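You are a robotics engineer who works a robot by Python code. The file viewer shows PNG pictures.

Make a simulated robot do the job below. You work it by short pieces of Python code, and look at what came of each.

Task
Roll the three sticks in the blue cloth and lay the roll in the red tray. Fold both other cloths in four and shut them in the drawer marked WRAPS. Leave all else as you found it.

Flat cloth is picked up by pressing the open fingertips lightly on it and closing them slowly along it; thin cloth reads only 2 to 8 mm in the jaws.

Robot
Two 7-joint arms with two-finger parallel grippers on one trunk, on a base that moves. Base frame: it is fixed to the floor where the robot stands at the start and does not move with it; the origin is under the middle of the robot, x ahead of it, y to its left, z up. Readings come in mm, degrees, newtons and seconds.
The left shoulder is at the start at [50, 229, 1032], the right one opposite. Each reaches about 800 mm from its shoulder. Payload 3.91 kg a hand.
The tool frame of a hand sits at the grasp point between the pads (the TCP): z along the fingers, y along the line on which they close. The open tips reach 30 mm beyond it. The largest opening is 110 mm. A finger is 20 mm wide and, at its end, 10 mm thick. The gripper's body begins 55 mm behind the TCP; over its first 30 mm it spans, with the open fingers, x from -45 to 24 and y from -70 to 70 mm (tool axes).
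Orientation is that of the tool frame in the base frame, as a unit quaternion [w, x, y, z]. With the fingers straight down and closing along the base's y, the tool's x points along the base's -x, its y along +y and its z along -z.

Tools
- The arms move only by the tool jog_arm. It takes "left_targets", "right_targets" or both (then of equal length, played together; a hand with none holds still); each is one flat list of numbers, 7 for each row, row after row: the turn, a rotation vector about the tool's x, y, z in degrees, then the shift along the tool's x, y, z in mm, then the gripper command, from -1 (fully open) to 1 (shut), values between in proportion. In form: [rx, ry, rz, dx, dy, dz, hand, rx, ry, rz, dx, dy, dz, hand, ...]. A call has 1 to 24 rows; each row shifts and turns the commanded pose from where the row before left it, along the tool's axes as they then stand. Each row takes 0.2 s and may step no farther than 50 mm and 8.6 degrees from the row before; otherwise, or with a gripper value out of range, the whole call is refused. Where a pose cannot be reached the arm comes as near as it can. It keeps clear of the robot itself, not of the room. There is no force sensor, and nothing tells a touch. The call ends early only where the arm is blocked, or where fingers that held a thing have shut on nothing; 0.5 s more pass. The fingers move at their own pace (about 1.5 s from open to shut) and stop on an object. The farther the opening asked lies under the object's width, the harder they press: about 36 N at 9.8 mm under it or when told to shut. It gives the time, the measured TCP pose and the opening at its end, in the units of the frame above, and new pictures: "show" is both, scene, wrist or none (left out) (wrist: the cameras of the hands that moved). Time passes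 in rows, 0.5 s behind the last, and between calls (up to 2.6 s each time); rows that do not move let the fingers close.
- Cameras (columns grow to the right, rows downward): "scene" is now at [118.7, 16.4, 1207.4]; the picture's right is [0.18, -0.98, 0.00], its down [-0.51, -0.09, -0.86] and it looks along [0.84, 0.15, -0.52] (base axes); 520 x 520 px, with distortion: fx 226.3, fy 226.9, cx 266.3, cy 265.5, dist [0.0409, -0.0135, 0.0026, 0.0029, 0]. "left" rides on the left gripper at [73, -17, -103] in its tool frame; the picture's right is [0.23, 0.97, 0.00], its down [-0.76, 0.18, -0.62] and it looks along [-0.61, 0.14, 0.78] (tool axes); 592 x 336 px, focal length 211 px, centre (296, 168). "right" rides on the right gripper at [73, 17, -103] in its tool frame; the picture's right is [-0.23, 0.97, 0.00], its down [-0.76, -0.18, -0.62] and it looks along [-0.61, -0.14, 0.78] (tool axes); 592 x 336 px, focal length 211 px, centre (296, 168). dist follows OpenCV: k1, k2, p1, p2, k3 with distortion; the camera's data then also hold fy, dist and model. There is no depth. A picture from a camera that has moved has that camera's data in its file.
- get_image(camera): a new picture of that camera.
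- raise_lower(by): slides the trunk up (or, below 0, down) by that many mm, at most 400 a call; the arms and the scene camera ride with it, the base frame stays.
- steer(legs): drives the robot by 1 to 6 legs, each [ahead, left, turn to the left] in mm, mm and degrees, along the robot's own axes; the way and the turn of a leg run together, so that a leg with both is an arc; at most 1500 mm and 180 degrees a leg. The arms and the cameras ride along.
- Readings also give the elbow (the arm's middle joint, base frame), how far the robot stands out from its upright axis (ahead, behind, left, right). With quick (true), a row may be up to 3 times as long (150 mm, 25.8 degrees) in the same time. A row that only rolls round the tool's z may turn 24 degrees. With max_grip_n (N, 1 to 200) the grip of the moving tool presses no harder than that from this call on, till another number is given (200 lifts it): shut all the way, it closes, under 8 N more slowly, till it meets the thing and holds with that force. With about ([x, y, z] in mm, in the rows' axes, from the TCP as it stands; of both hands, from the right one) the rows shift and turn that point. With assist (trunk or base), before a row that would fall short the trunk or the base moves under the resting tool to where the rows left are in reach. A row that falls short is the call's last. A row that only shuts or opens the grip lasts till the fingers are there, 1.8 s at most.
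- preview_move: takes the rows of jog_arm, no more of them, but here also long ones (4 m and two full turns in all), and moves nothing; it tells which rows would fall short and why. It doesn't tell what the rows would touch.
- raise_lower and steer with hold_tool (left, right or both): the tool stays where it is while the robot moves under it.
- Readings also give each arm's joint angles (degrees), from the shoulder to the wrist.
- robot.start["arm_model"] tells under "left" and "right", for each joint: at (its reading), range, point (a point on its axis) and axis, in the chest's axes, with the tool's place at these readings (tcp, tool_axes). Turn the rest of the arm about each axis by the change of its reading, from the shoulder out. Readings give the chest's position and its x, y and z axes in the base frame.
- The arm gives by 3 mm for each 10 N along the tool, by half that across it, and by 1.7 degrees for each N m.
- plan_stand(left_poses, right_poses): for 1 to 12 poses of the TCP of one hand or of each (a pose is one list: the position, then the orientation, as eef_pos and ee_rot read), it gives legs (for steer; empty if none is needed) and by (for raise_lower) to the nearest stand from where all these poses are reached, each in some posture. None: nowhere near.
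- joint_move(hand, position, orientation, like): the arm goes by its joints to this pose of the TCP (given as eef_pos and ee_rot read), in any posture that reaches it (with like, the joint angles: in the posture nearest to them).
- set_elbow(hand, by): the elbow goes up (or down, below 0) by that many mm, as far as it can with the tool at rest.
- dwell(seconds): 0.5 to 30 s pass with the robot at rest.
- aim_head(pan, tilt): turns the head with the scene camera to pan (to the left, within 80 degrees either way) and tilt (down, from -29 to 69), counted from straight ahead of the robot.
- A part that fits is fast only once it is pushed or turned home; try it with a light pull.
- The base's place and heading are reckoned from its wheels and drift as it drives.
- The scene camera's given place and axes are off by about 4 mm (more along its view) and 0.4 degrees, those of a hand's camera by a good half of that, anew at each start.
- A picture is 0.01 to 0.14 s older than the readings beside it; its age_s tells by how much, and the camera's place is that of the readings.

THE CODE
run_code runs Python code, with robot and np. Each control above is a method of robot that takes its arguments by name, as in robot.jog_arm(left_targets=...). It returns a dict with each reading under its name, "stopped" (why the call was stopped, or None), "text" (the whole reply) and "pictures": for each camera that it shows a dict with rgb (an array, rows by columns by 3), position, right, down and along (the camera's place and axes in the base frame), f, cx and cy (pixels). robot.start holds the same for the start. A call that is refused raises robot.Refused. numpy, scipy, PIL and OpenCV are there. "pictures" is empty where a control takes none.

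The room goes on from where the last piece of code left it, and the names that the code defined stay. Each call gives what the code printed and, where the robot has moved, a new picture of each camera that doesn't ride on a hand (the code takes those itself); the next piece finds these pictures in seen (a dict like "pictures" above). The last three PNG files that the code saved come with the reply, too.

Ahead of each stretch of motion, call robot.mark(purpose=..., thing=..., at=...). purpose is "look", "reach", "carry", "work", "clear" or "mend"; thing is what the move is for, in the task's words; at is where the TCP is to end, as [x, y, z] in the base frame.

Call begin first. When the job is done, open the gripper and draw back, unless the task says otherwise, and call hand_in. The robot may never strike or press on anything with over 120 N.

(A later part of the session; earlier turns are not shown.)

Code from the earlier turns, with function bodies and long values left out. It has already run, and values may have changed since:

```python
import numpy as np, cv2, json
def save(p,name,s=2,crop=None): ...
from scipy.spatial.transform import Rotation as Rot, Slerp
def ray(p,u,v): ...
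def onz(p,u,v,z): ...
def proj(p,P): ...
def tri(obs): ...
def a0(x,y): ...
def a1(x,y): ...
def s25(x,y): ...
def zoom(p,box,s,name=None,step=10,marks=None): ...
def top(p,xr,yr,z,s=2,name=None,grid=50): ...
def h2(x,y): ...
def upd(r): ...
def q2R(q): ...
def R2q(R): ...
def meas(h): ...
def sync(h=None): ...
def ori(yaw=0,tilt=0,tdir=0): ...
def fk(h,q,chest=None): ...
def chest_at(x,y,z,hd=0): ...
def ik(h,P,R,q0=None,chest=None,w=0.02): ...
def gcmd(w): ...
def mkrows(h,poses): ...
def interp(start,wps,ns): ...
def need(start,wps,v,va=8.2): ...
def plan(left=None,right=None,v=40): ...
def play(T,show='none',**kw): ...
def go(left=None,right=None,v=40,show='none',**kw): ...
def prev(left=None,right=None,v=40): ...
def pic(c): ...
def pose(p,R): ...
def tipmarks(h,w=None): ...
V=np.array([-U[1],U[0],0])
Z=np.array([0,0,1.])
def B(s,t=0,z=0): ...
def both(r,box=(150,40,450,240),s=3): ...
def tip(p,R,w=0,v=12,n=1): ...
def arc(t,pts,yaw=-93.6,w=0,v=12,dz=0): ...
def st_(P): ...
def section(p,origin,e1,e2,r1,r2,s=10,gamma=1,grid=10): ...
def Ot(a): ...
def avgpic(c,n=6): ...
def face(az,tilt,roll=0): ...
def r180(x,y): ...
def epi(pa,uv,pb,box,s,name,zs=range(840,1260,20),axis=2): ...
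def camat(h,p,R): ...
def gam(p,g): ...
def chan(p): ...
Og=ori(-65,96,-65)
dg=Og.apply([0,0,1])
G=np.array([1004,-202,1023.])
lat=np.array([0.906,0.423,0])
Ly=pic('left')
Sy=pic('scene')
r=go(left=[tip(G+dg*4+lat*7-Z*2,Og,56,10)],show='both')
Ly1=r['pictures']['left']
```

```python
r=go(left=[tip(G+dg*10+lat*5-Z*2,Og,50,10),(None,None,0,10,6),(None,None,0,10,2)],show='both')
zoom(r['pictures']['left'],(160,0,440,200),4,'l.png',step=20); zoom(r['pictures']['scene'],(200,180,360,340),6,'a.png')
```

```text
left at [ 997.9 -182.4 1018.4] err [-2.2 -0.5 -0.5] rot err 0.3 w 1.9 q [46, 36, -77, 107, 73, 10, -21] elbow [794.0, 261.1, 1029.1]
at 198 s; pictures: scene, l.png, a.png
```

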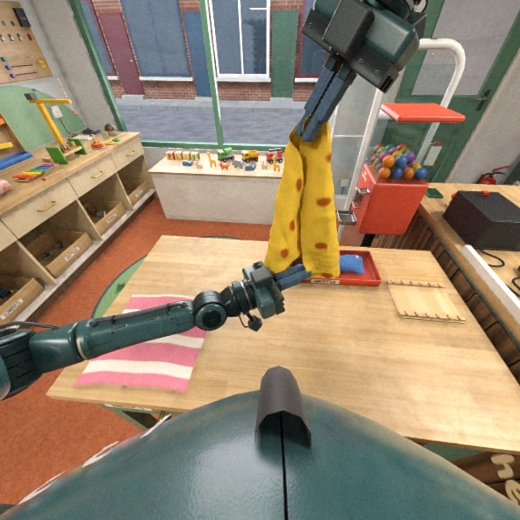

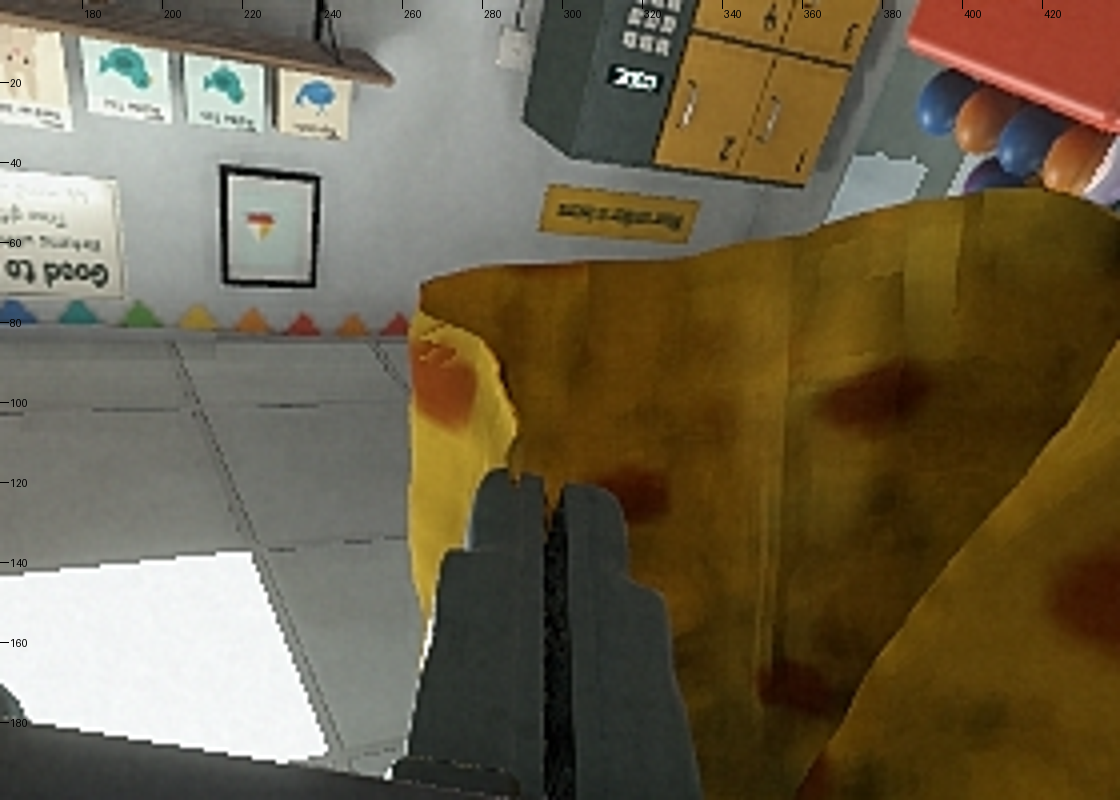

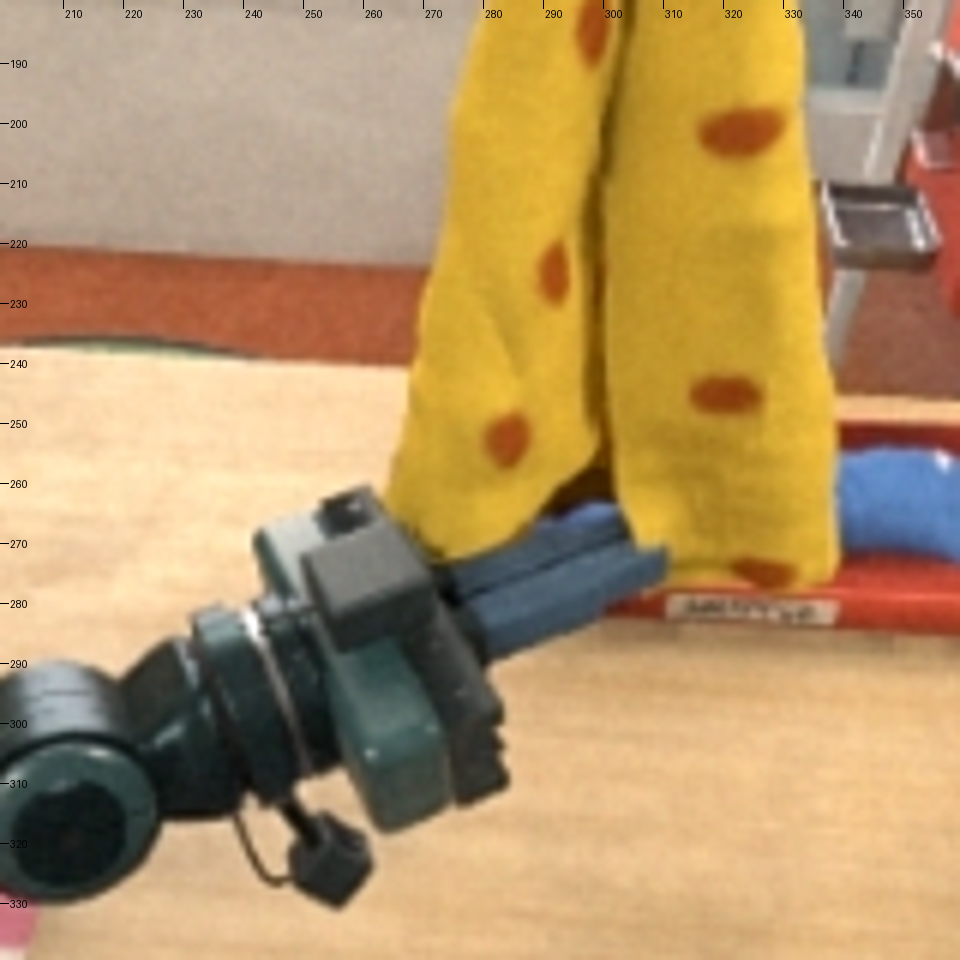

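```python
robot.mark(purpose="work",thing="yellow cloth: spread by two corners",at=[1000,-15,1160])
wl=[tip((965,-150,1035),ori(-72,80,-72),0,18),tip((975,-70,1090),ori(-82,55,-82),0,20),tip((1000,-32,1135),ori(-90,28,-90),0,20)]
wr=[tip((1015,-195,1262),face(86,40,140),0,18),tip((1005,-250,1215),face(88,60,160),0,20),tip((1000,-275,1135),face(90,80,175),0,20)]
pr=prev(left=wl,right=wr)
if 'every row' in pr['text']:
    r=go(left=wl,right=wr); upd(robot.dwell(seconds=1)); Sy=pic('scene')
    zoom(Sy,(150,140,430,380),5,'a.png',step=20)
```

```text
16 rows; every row is in reach
left at [ 998.2  -19.3 1161.7] err [-1.8 -1.4  0.2] rot err 0.2 w 1.9 q [94, 45, -73, 102, 111, -84, -29] elbow [834.9, 301.9, 1232.0]
right at [1000.  -305.  1140.2] err [ 0.  -0.5 -0. ] rot err 0.3 w 1.9 q [85, 67, -91, 101, -12, 56, 86] elbow [740.0, -639.9, 1199.0]
at 202 s; pictures: scene, a.png
```

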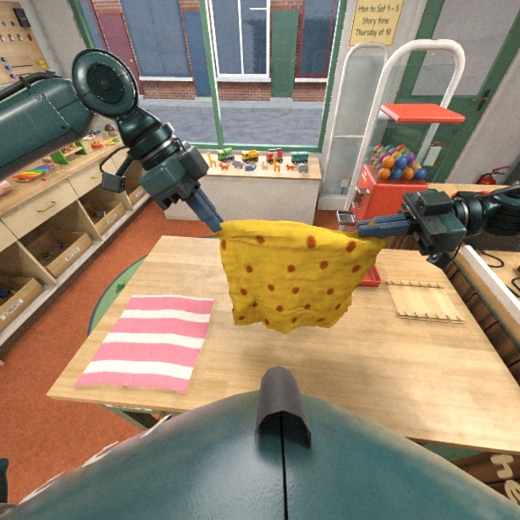

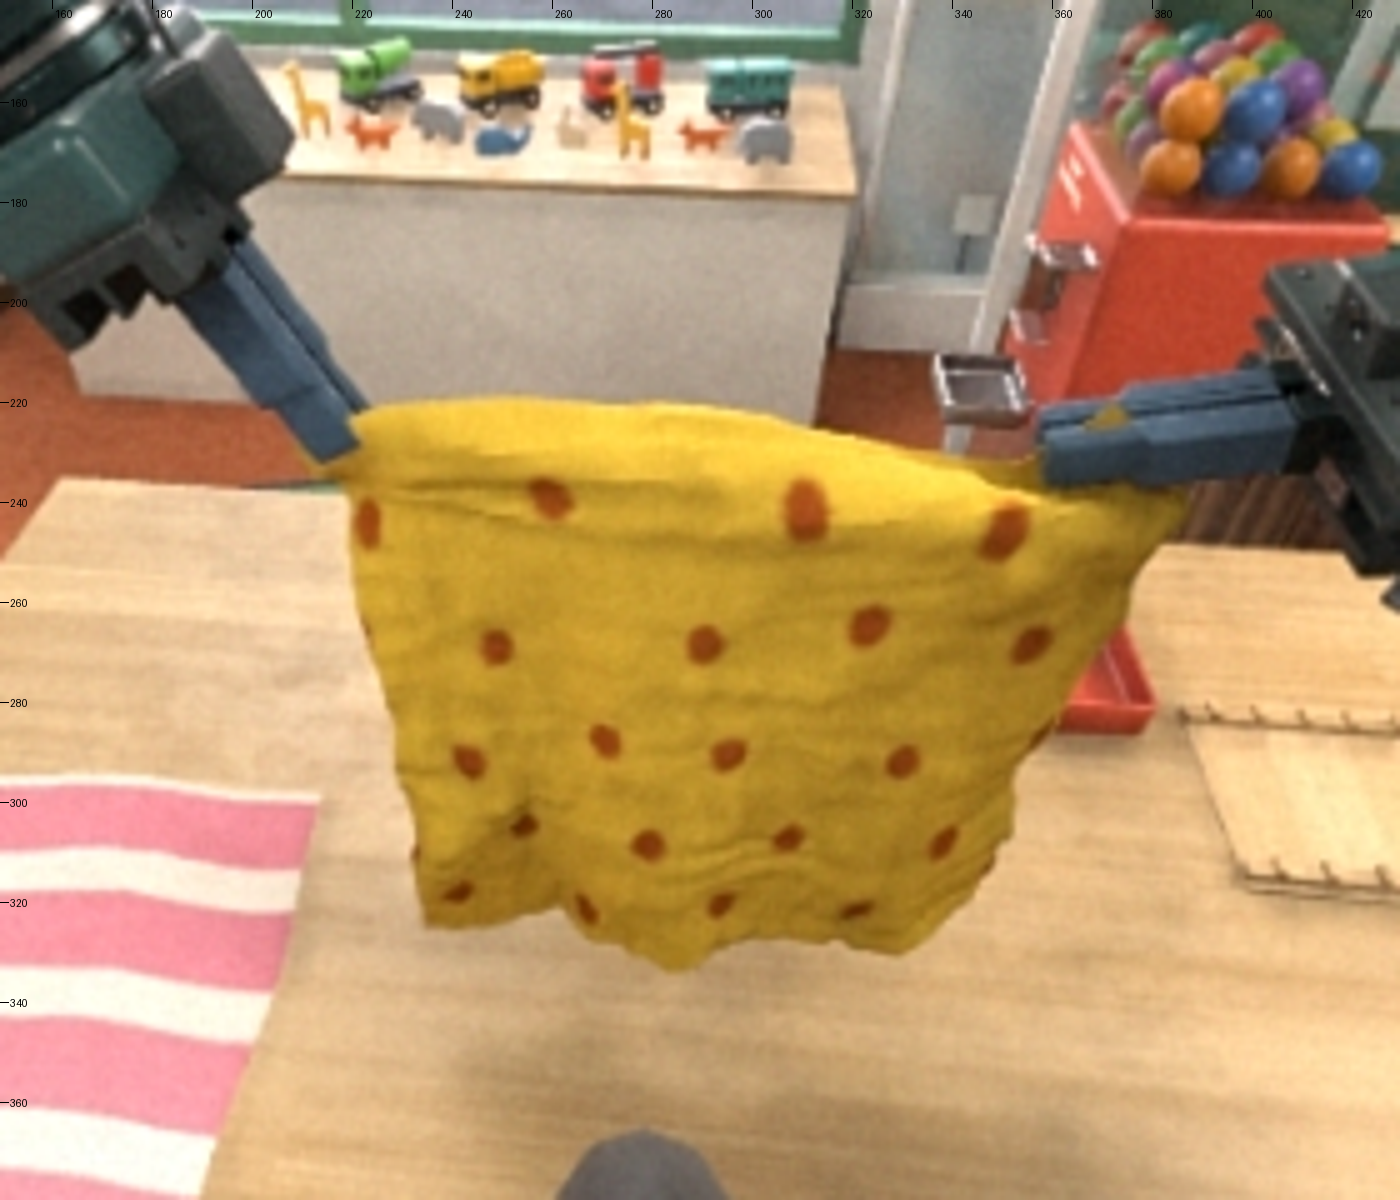

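```python
Sy=avgpic('scene',2); Ly=pic('left'); Ry=pic('right')
section(Sy,np.array([1000.,0,0]),np.array([0,-1.,0]),Z,(-20,340),(800,1180),3,grid=50).save('a.png')
zoom(Ly,(100,0,500,220),3.5,'l.png',step=50); zoom(Ry,(100,0,500,220),3.5,'r.png',step=50)
```

```text
at 204 s; pictures: a.png, l.png, r.png
```

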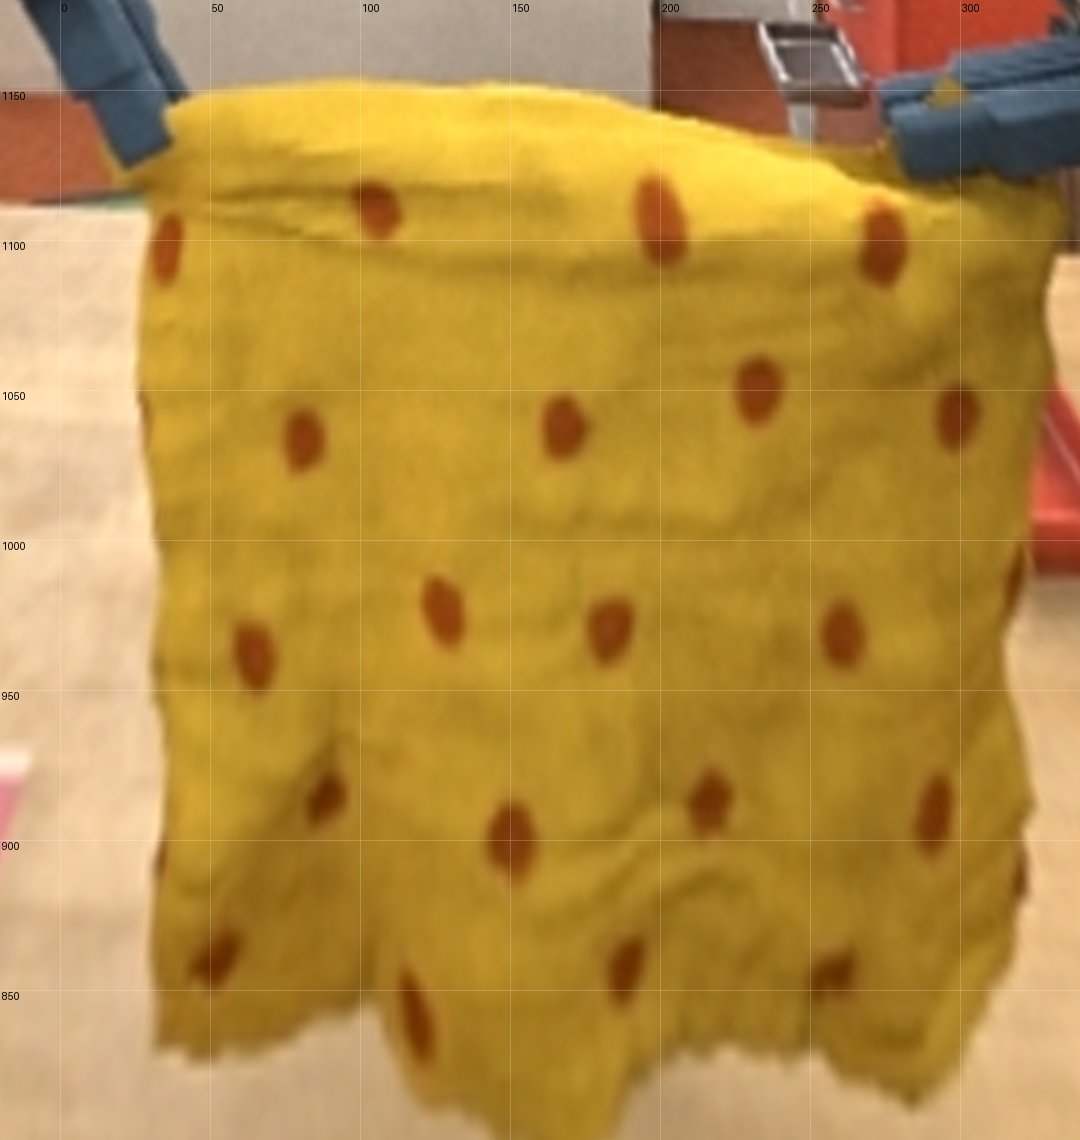

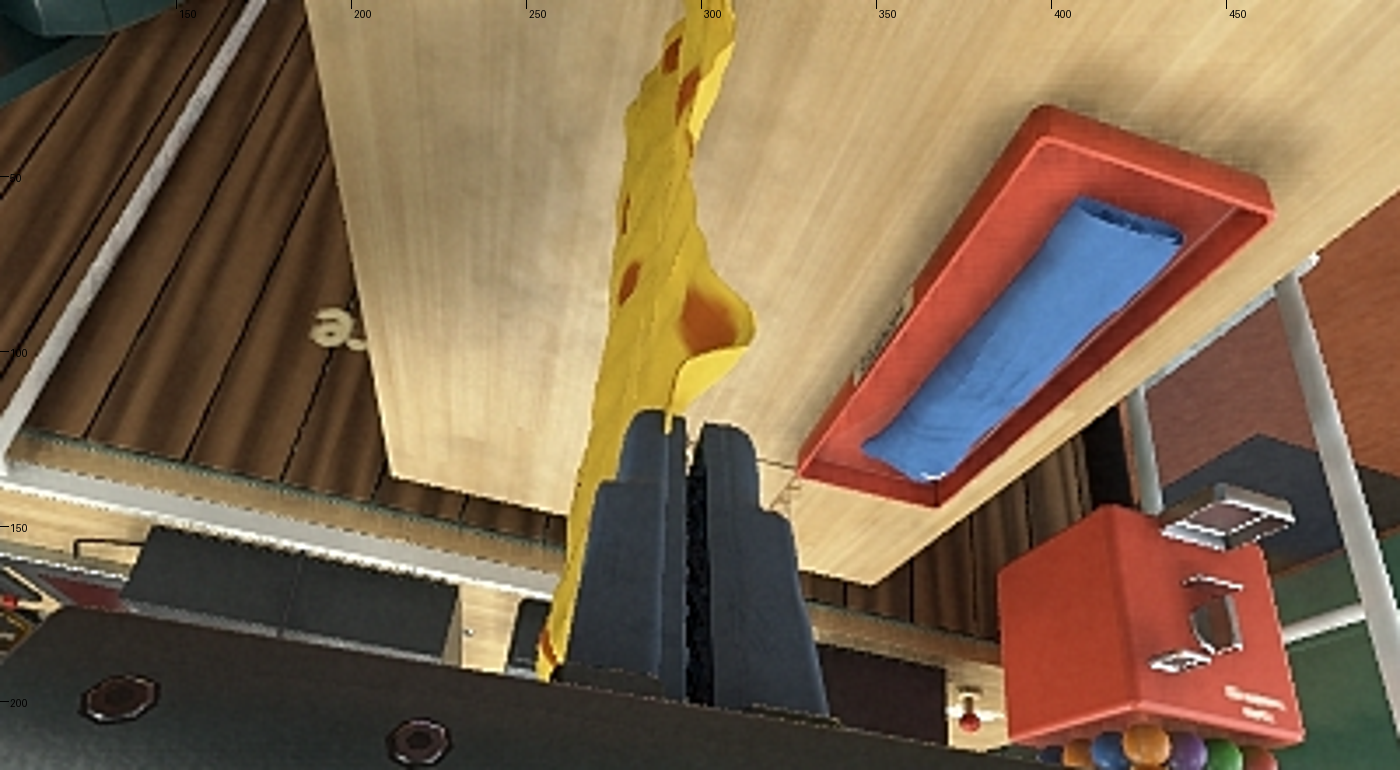

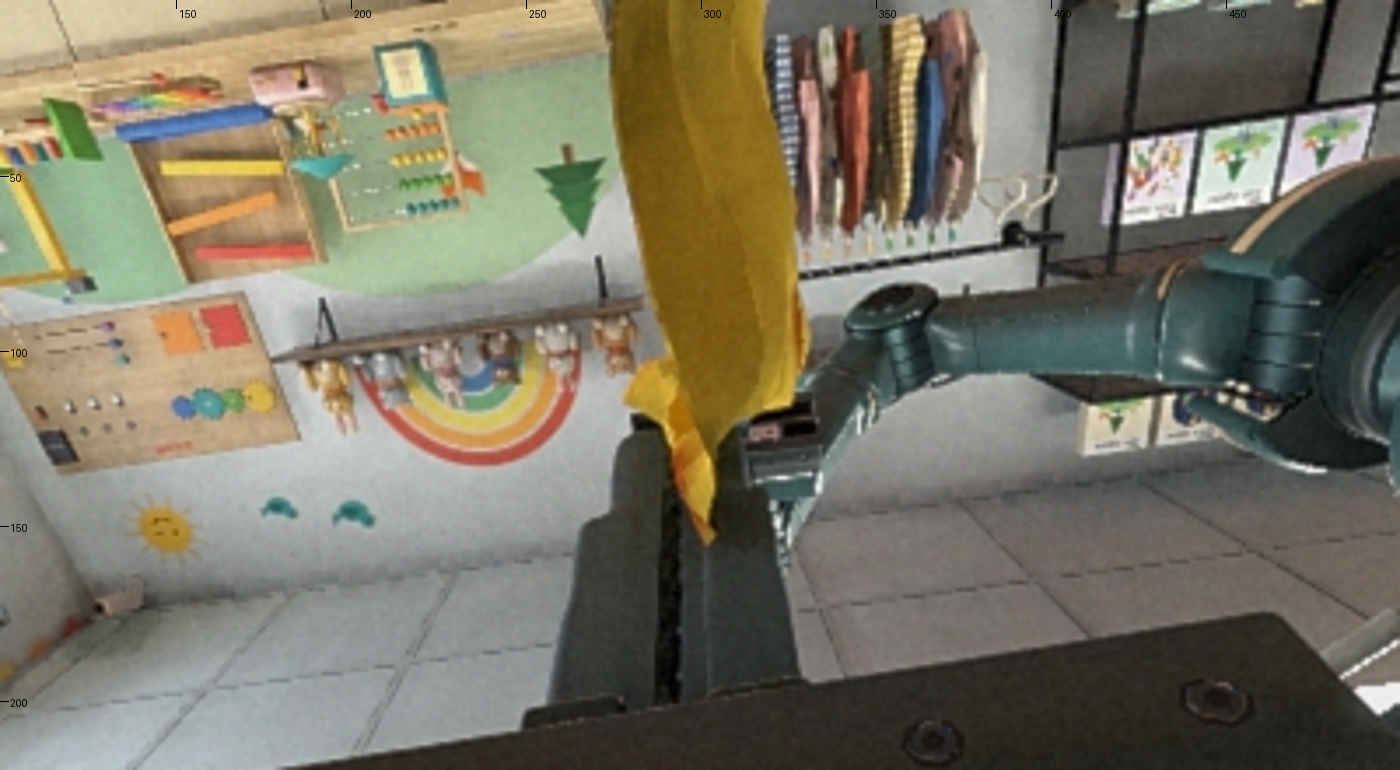

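```python
wl=[tip((1000,-22,1145),ori(-90,20,-90),0,6)]
wr=[tip((1000,-291,1145),face(90,86,178),0,6)]
r=go(left=wl,right=wr); upd(robot.dwell(seconds=0.6)); Sy=pic('scene'); Ly=pic('left'); Ry=pic('right')
section(Sy,np.array([1000.,0,0]),np.array([0,-1.,0]),Z,(-20,360),(800,1180),3,grid=50).save('a.png')
zoom(Ly,(100,0,500,220),3.5,'l.png',step=50); zoom(Ry,(100,0,500,220),3.5,'r.png',step=50)
```

```text
left at [ 998.1  -14.9 1173. ] err [-1.9 -3.2 -0.2] rot err 0.4 w 1.9 q [98, 42, -74, 100, 110, -91, -27] elbow [844.1, 288.0, 1248.9]
right at [ 999.8 -318.1 1147.4] err [-0.2  2.8  0.3] rot err 0.3 w 1.9 q [82, 68, -89, 99, -5, 59, 83] elbow [732.8, -643.0, 1192.1]
at 206 s; pictures: scene, a.png, l.png, r.png
```

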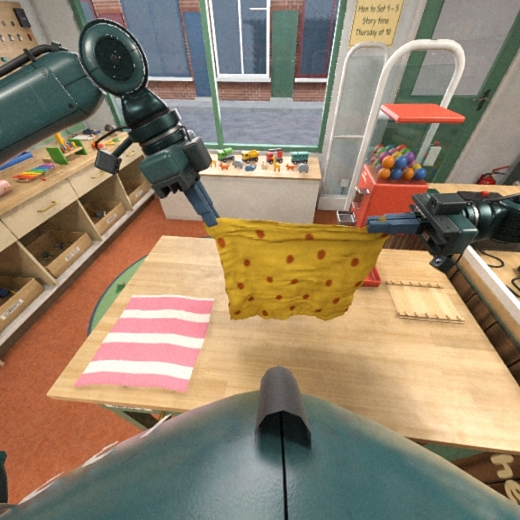

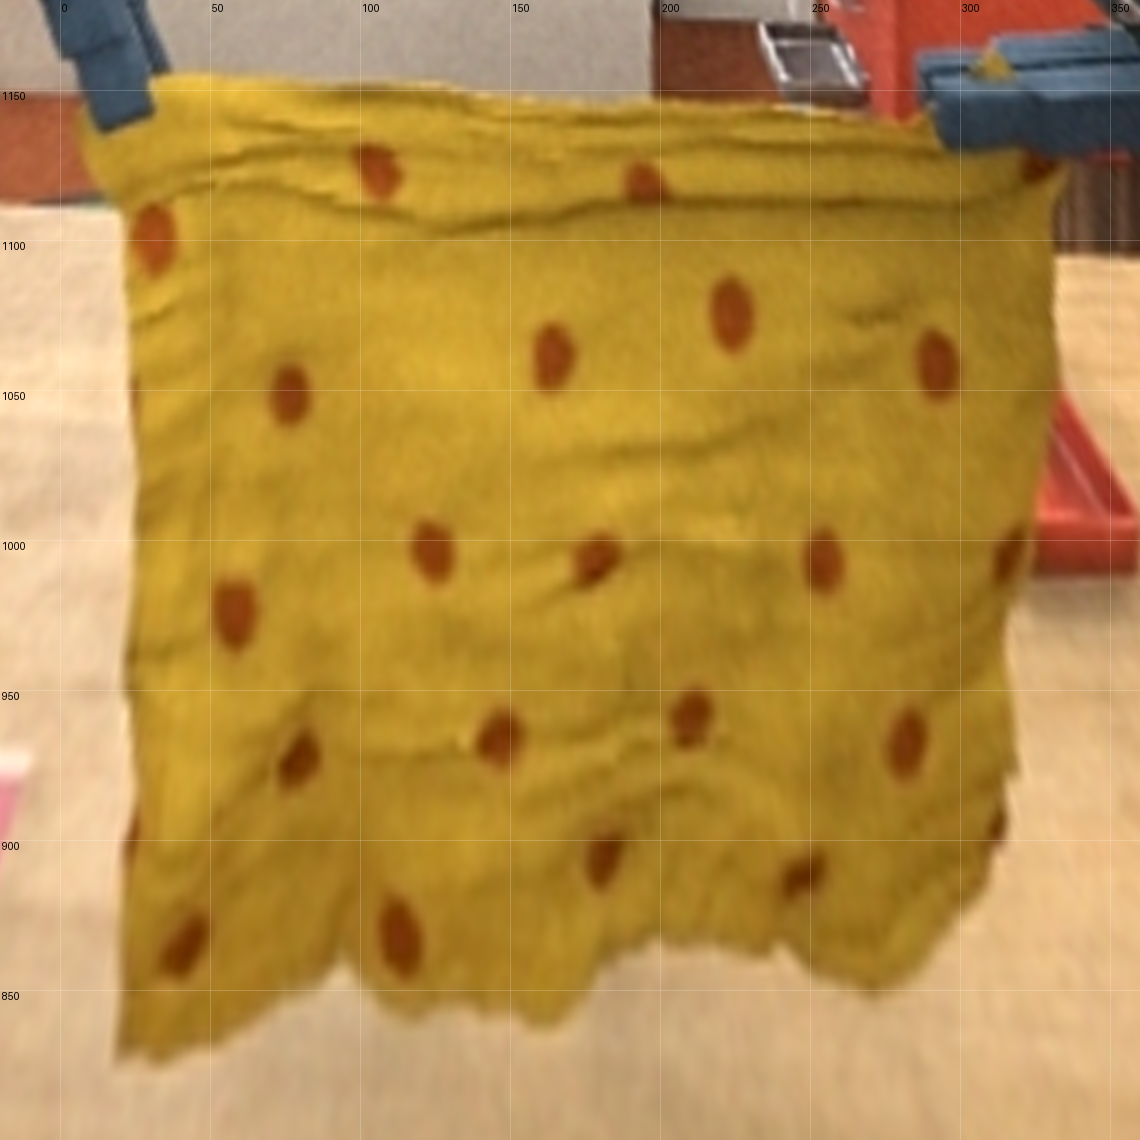

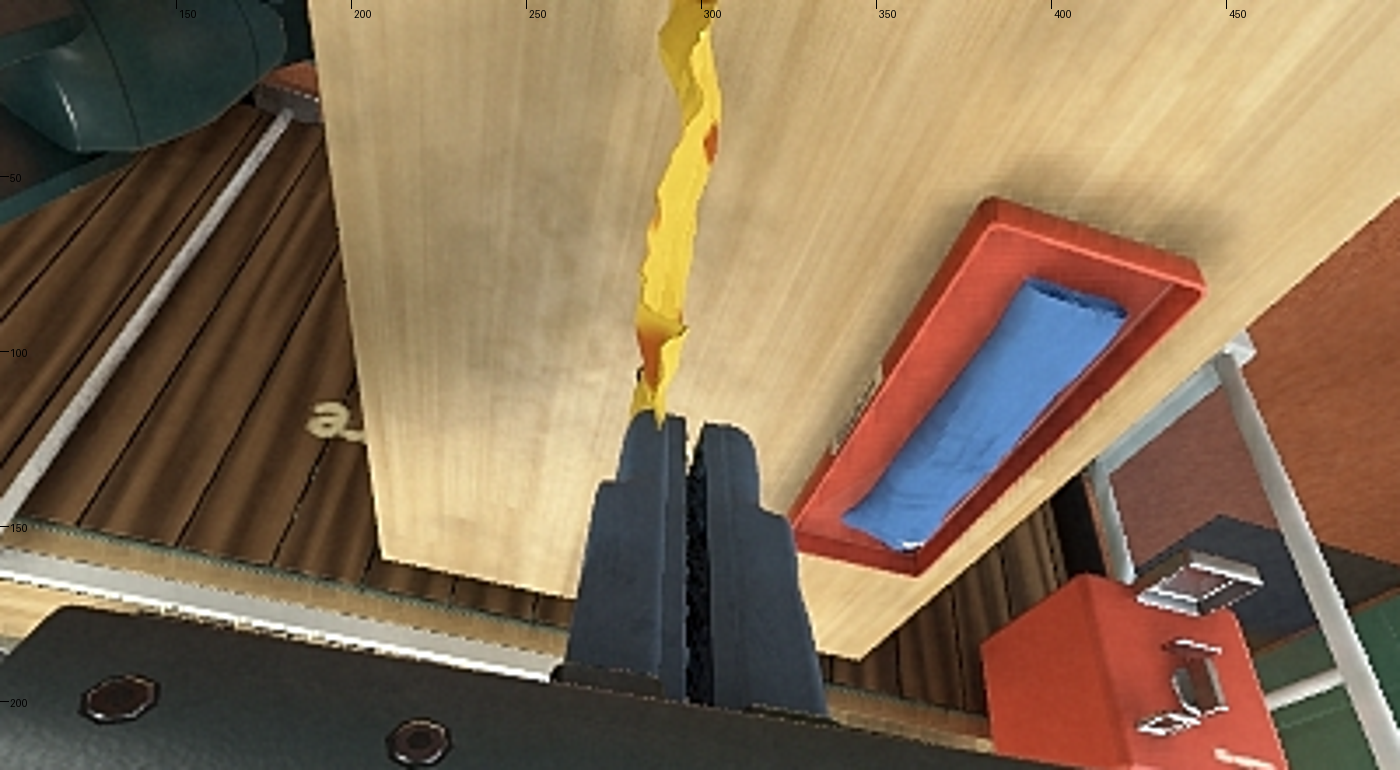

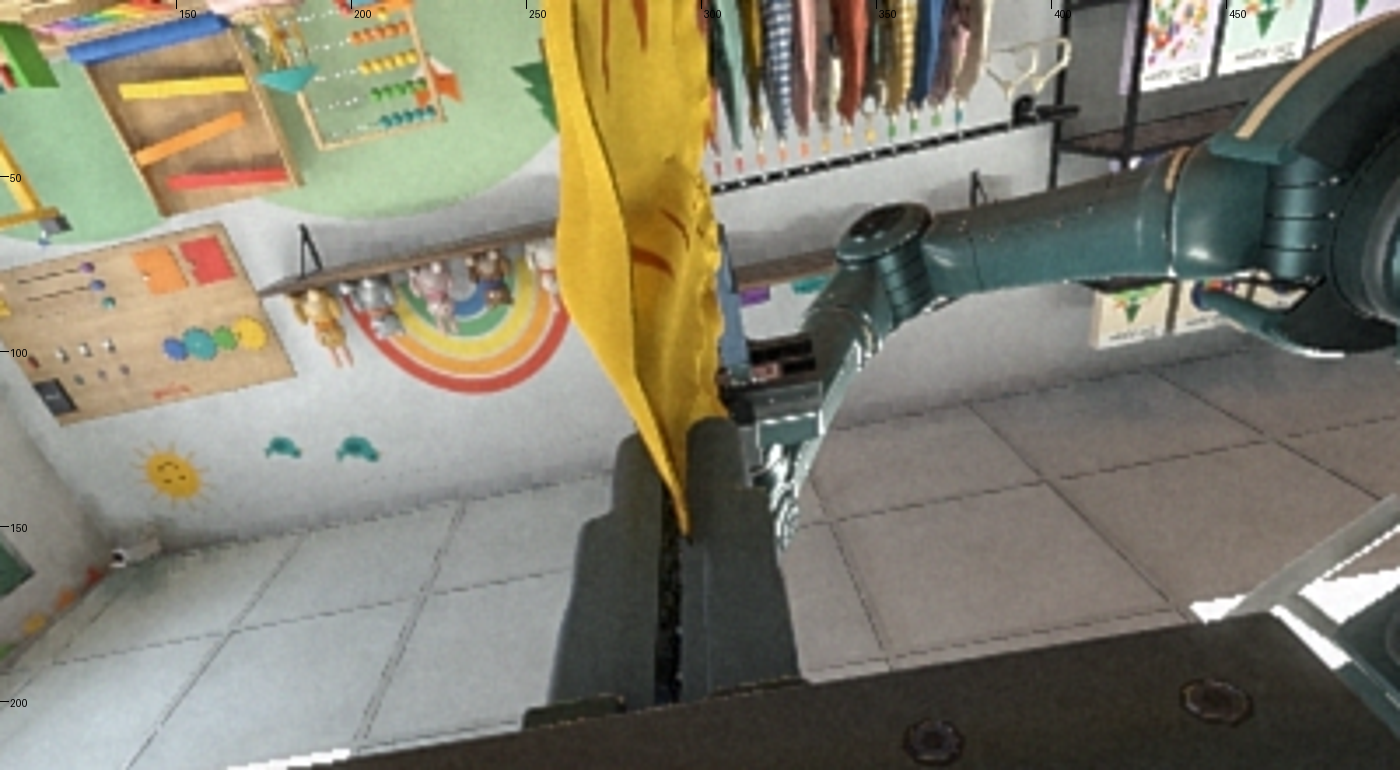

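```python
def YL(x,z,tl=20,fw=0,dy=0): 
    R=Rot.from_rotvec(-V*np.radians(fw))*ori(-93,tl,-93)
    return tip((x+7,-27-(x-1000)*0.063+dy,z),R,0,22)
def YR(x,z,az=96,tl=86,roll=178,dy=0): return tip((x-9,-289.5-(x-1000)*0.063+dy,z),face(az,tl,roll),0,22)
robot.mark(purpose="work",thing="yellow cloth: lay the lower half down",at=[1040,-25,985])
wl=[YL(960,1148),YL(870,1148),YL(835,1140)]; wr=[YR(960,1148),YR(870,1148,100),YR(835,1140,102)]
wl2=[YL(838,1108),YL(940,1028),YL(1040,950)]; wr2=[YR(838,1108,102),YR(940,1028,98,82),YR(1040,950,94,72,170)]
for w in(wl,wr,wl2,wr2):
    for i in range(3): w[i]=w[i][:3]+(16,1)
pr=prev(left=wl+wl2,right=wr+wr2)
if 'every row' in pr['text']:
    go(left=wl,right=wr); upd(robot.dwell(seconds=1.0))
    r=go(left=wl2,right=wr2,show='both'); Sy=r['pictures']['scene']
    top(Sy,(780,1200),(-420,100),804,2.5,'c.png'); zoom(r['pictures']['left'],(0,0,592,336),2.4,'l.png',step=50)
```

```text
32 rows; every row is in reach
left at [ 841.5   -7.8 1168.5] err [-1.  -1.4  0.3] rot err 0.3 w 1.9 q [100, 54, -69, 133, 119, -87, -9] elbow [794.0, 336.9, 1251.0]
right at [ 832.1 -308.1 1142.1] err [-0.1  0.3  0. ] rot err 0.7 w 1.9 q [77, 88, -88, 128, -7, 61, 80] elbow [632.1, -671.0, 1202.9]
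left at [1045.6  -23.1  978.7] err [-1.9 -3.8  0.5] rot err 0.6 w 1.9 q [79, 38, -84, 92, 95, -74, -42] elbow [855.0, 270.8, 1163.9]
right at [1031.8 -317.5  959.2] err [-1.2  3.  -0.1] rot err 0.8 w 1.9 q [71, 53, -97, 77, -15, 64, 61] elbow [791.0, -597.9, 1140.8]
at 215 s; pictures: scene, c.png, l.png
```

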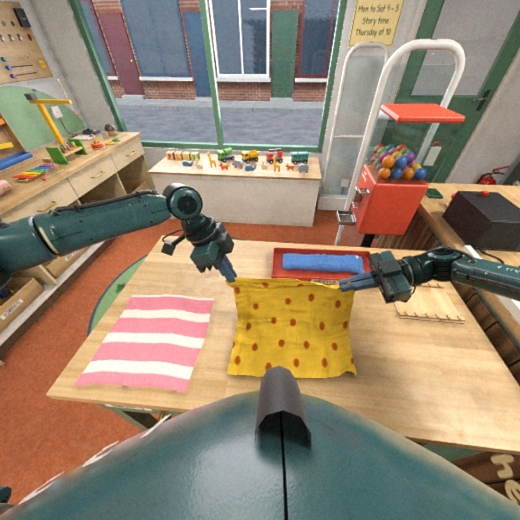

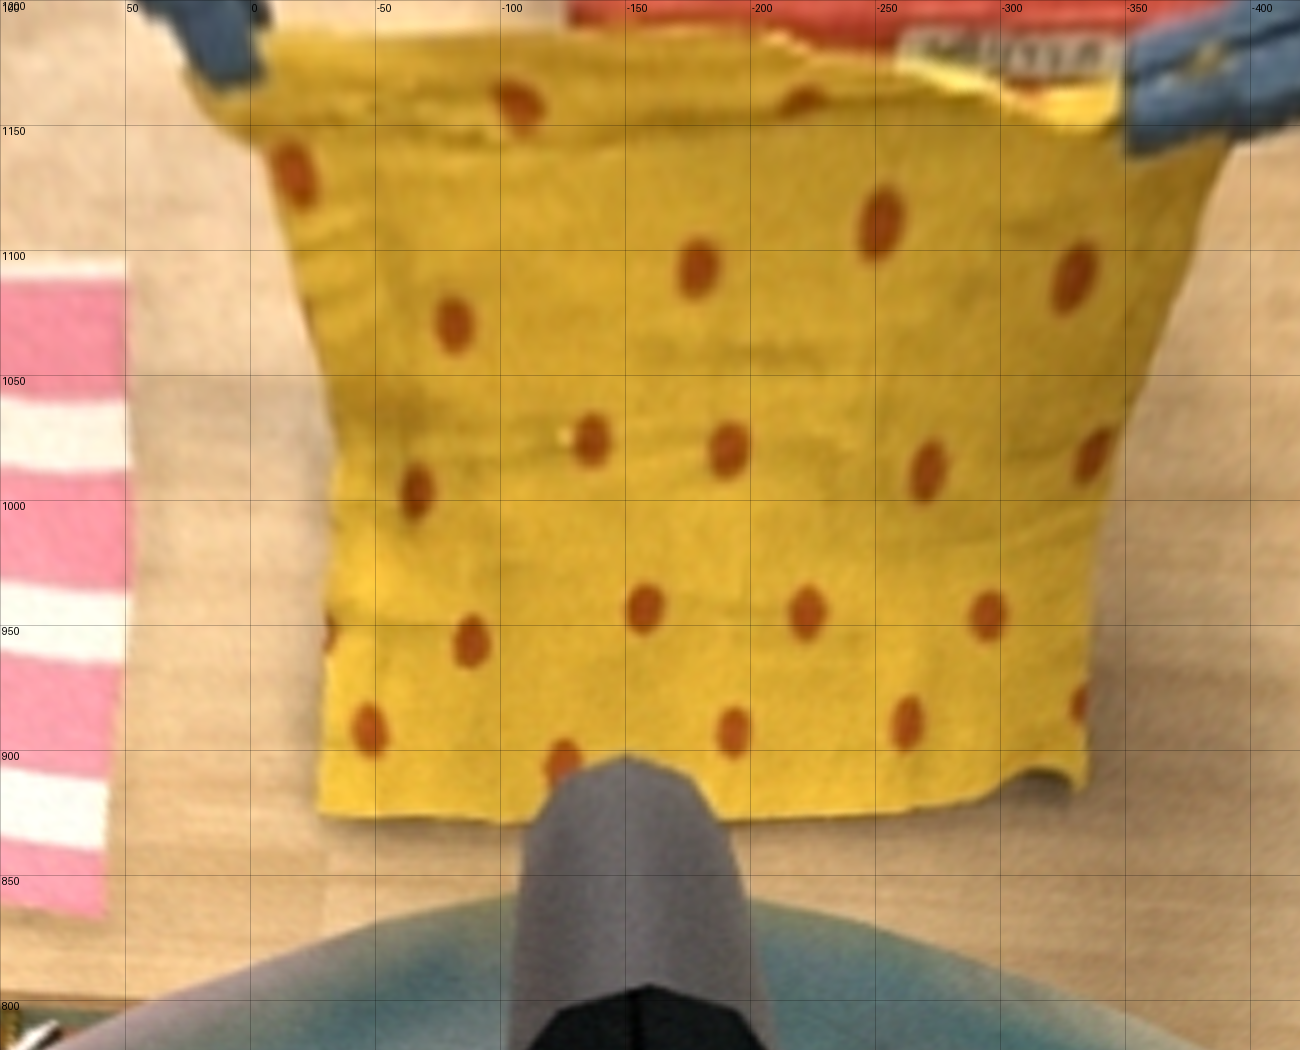

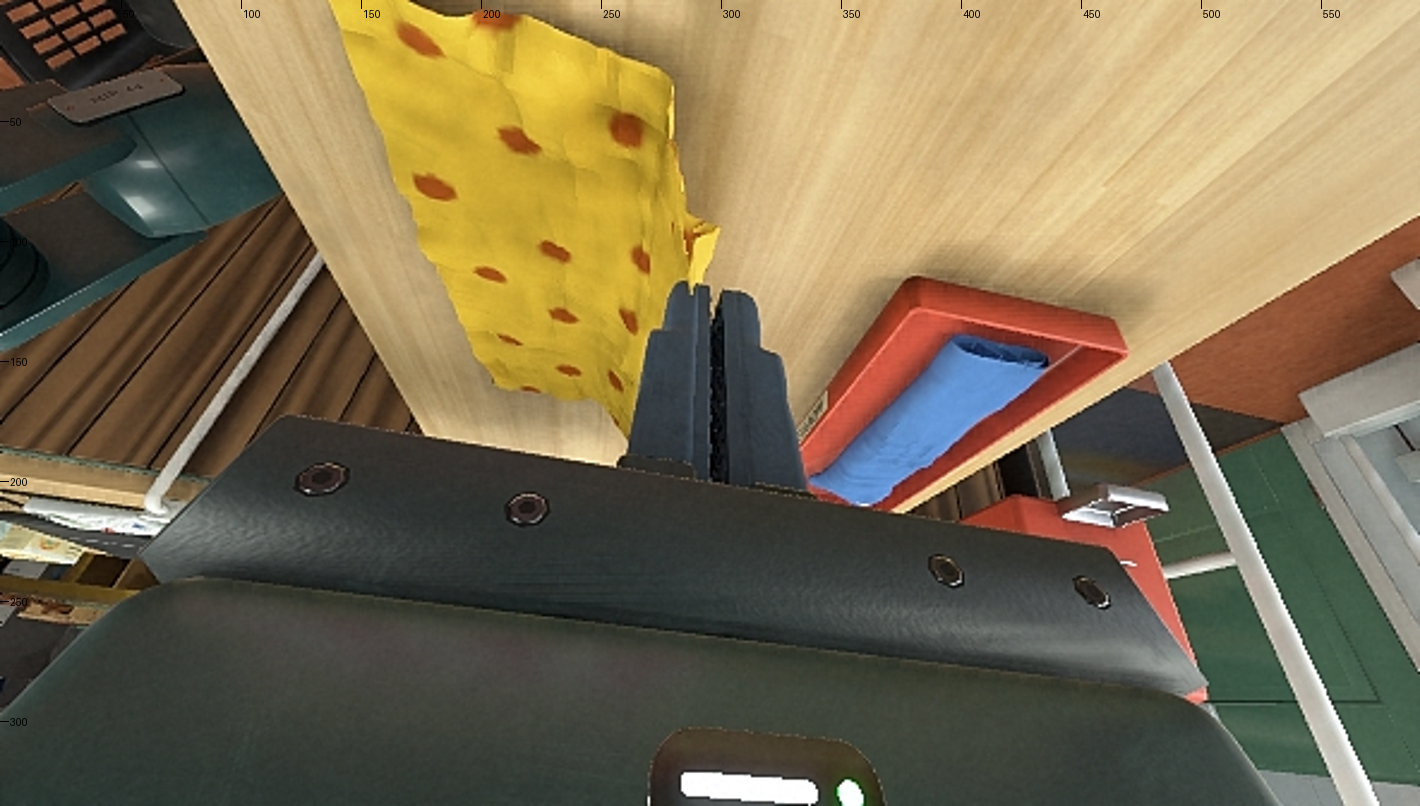

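```python
def FL(x,y,z,fw,tl=12): return tip((x,y,z),Rot.from_rotvec(np.array([0,-1.,0])*np.radians(fw))*ori(-90,tl,-90),0,14)
def FR(x,y,z,az,tl,roll): return tip((x,y,z),face(az,tl,roll),0,14)
robot.mark(purpose="work",thing="yellow cloth: first fold",at=[862,-28,845])
wl=[FL(1005,-33,942,8,16),FL(955,-33,905,22,14),FL(905,-33,850,38),FL(881,-33,823,45)]
wr=[FR(1000,-289,942,95,68,155),FR(952,-289,905,97,62,130),FR(905,-289,850,99,56,105),FR(882,-289,825,100,54,92)]
pr=prev(left=wl,right=wr)
if 'every row' in pr['text']:
    r=go(left=wl,right=wr,show='both'); Sy=r['pictures']['scene']
    top(Sy,(780,1150),(-420,100),808,2.5,'c.png'); zoom(r['pictures']['left'],(0,0,592,336),2.4,'l.png',step=50);zoom(r['pictures']['right'],(0,0,592,336),2.4,'r.png',step=50)
```

```text
18 rows; every row is in reach
left at [858.1 -27.5 843.9] err [-2.2 -0.7  0.2] rot err 0.5 w 1.9 q [49, 44, -112, 134, -14, -79, 16] elbow [775.0, 299.9, 1049.1]
right at [ 885.2 -312.2  841.9] err [-1.   0.7 -0.7] rot err 0.1 w 1.9 q [57, 64, -98, 102, -45, 43, -10] elbow [729.1, -631.9, 1122.9]
at 219 s; pictures: scene, c.png, l.png, r.png
```

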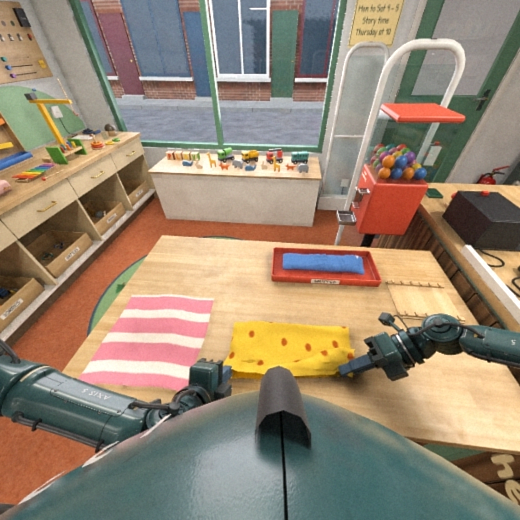

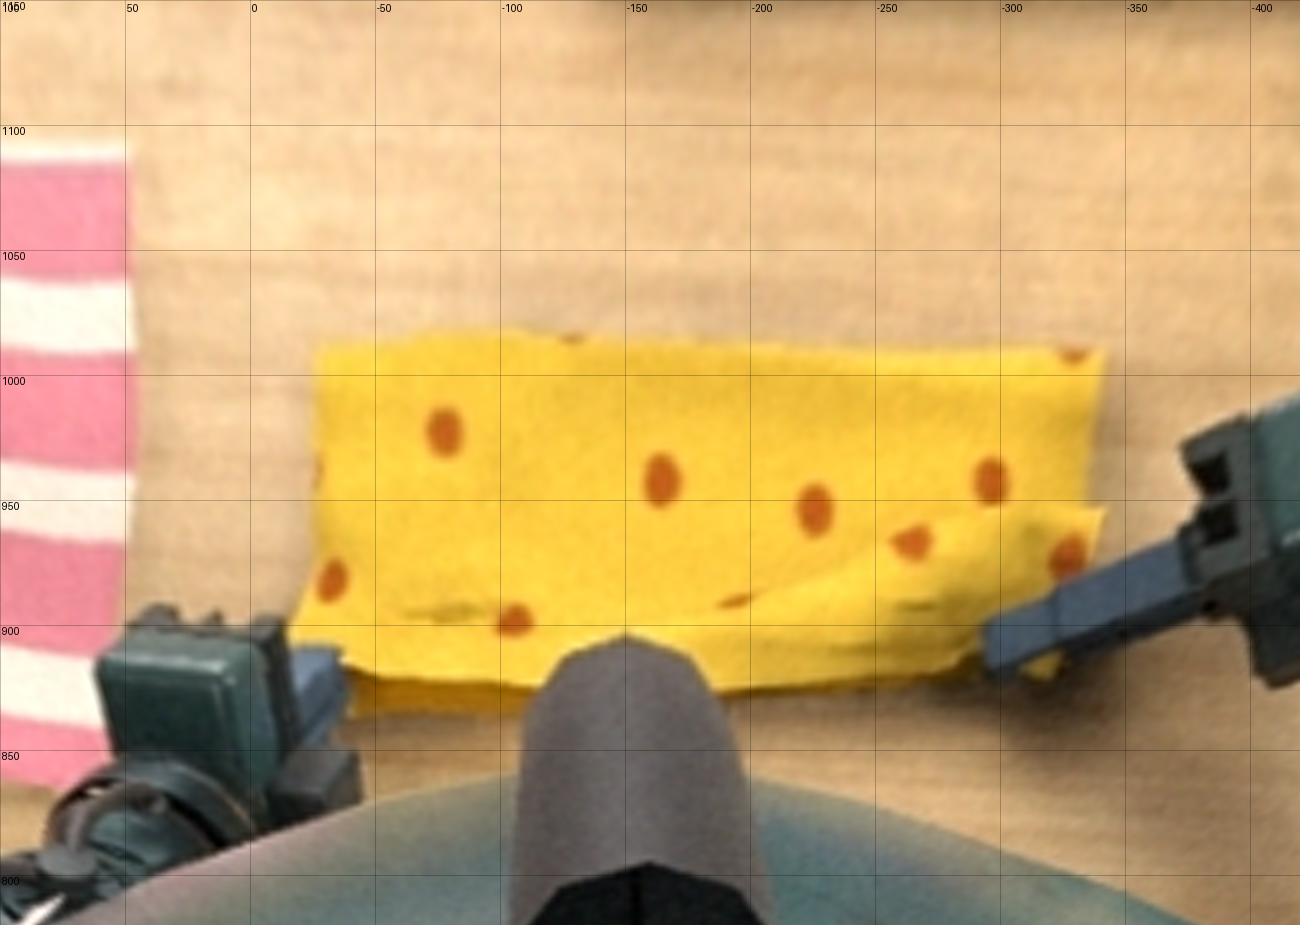

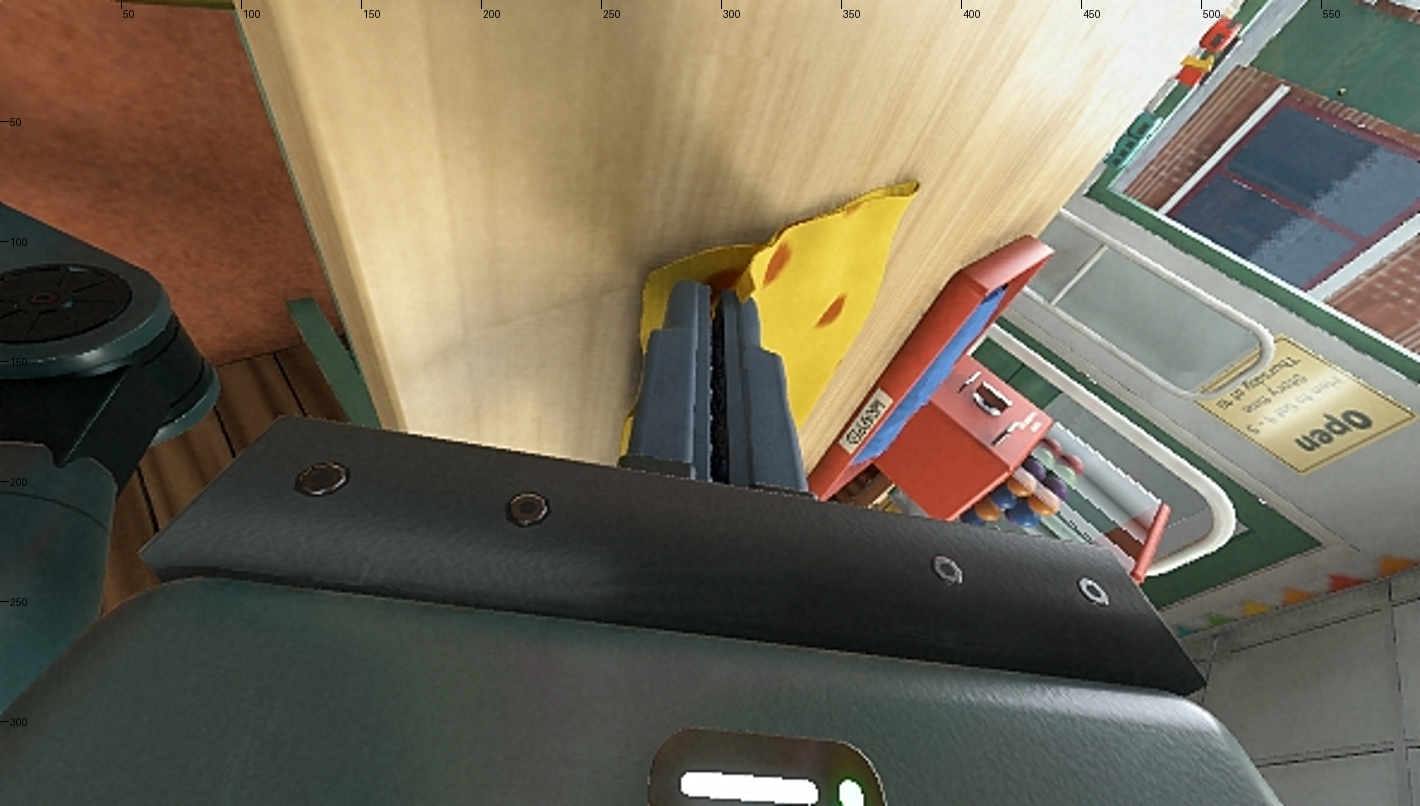

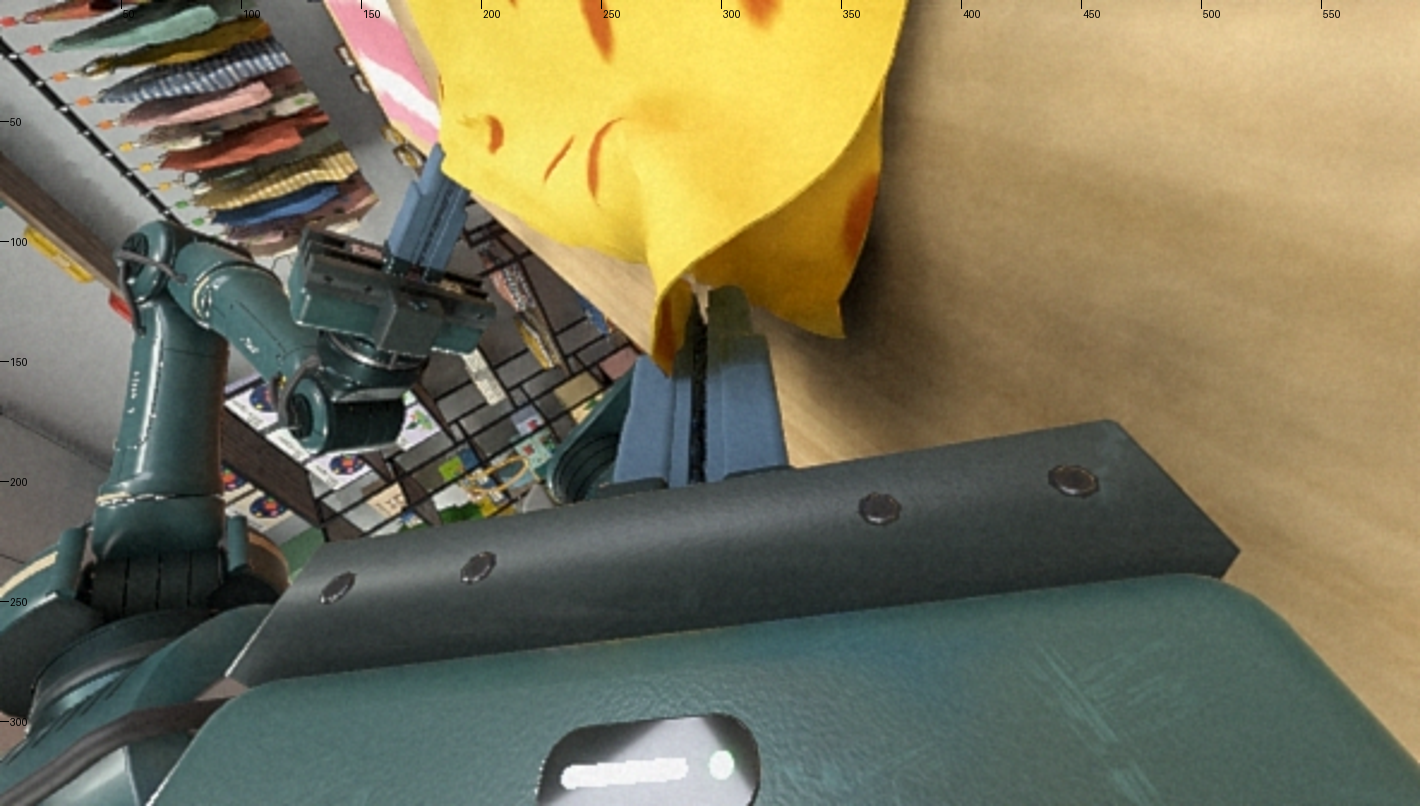

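```python
p=avgpic('scene',3)
top(p,(780,1150),(-420,380),803,1.6,'t.png')
pl=pic('left'); pr_=pic('right')
from PIL import Image
im=np.vstack([pl['rgb'],pr_['rgb']])
Image.fromarray(im).resize((im.shape[1]*2,im.shape[0]*2),Image.LANCZOS).save('w.png')
print(meas('left'),meas('right'))
```

```text
(array([858.1, -27.5, 843.9]), Rotation.from_matrix(array([[ 0.1,  0.7,  0.7],
                            [ 1. , -0. , -0.2],
                            [-0.1,  0.7, -0.7]]))) (array([ 885.2, -312.2,  841.9]), Rotation.from_matrix(array([[ 1. ,  0.1, -0.1],
                            [ 0.2, -0.6,  0.8],
                            [-0. , -0.8, -0.6]])))
at 219 s; pictures: t.png, w.png
```

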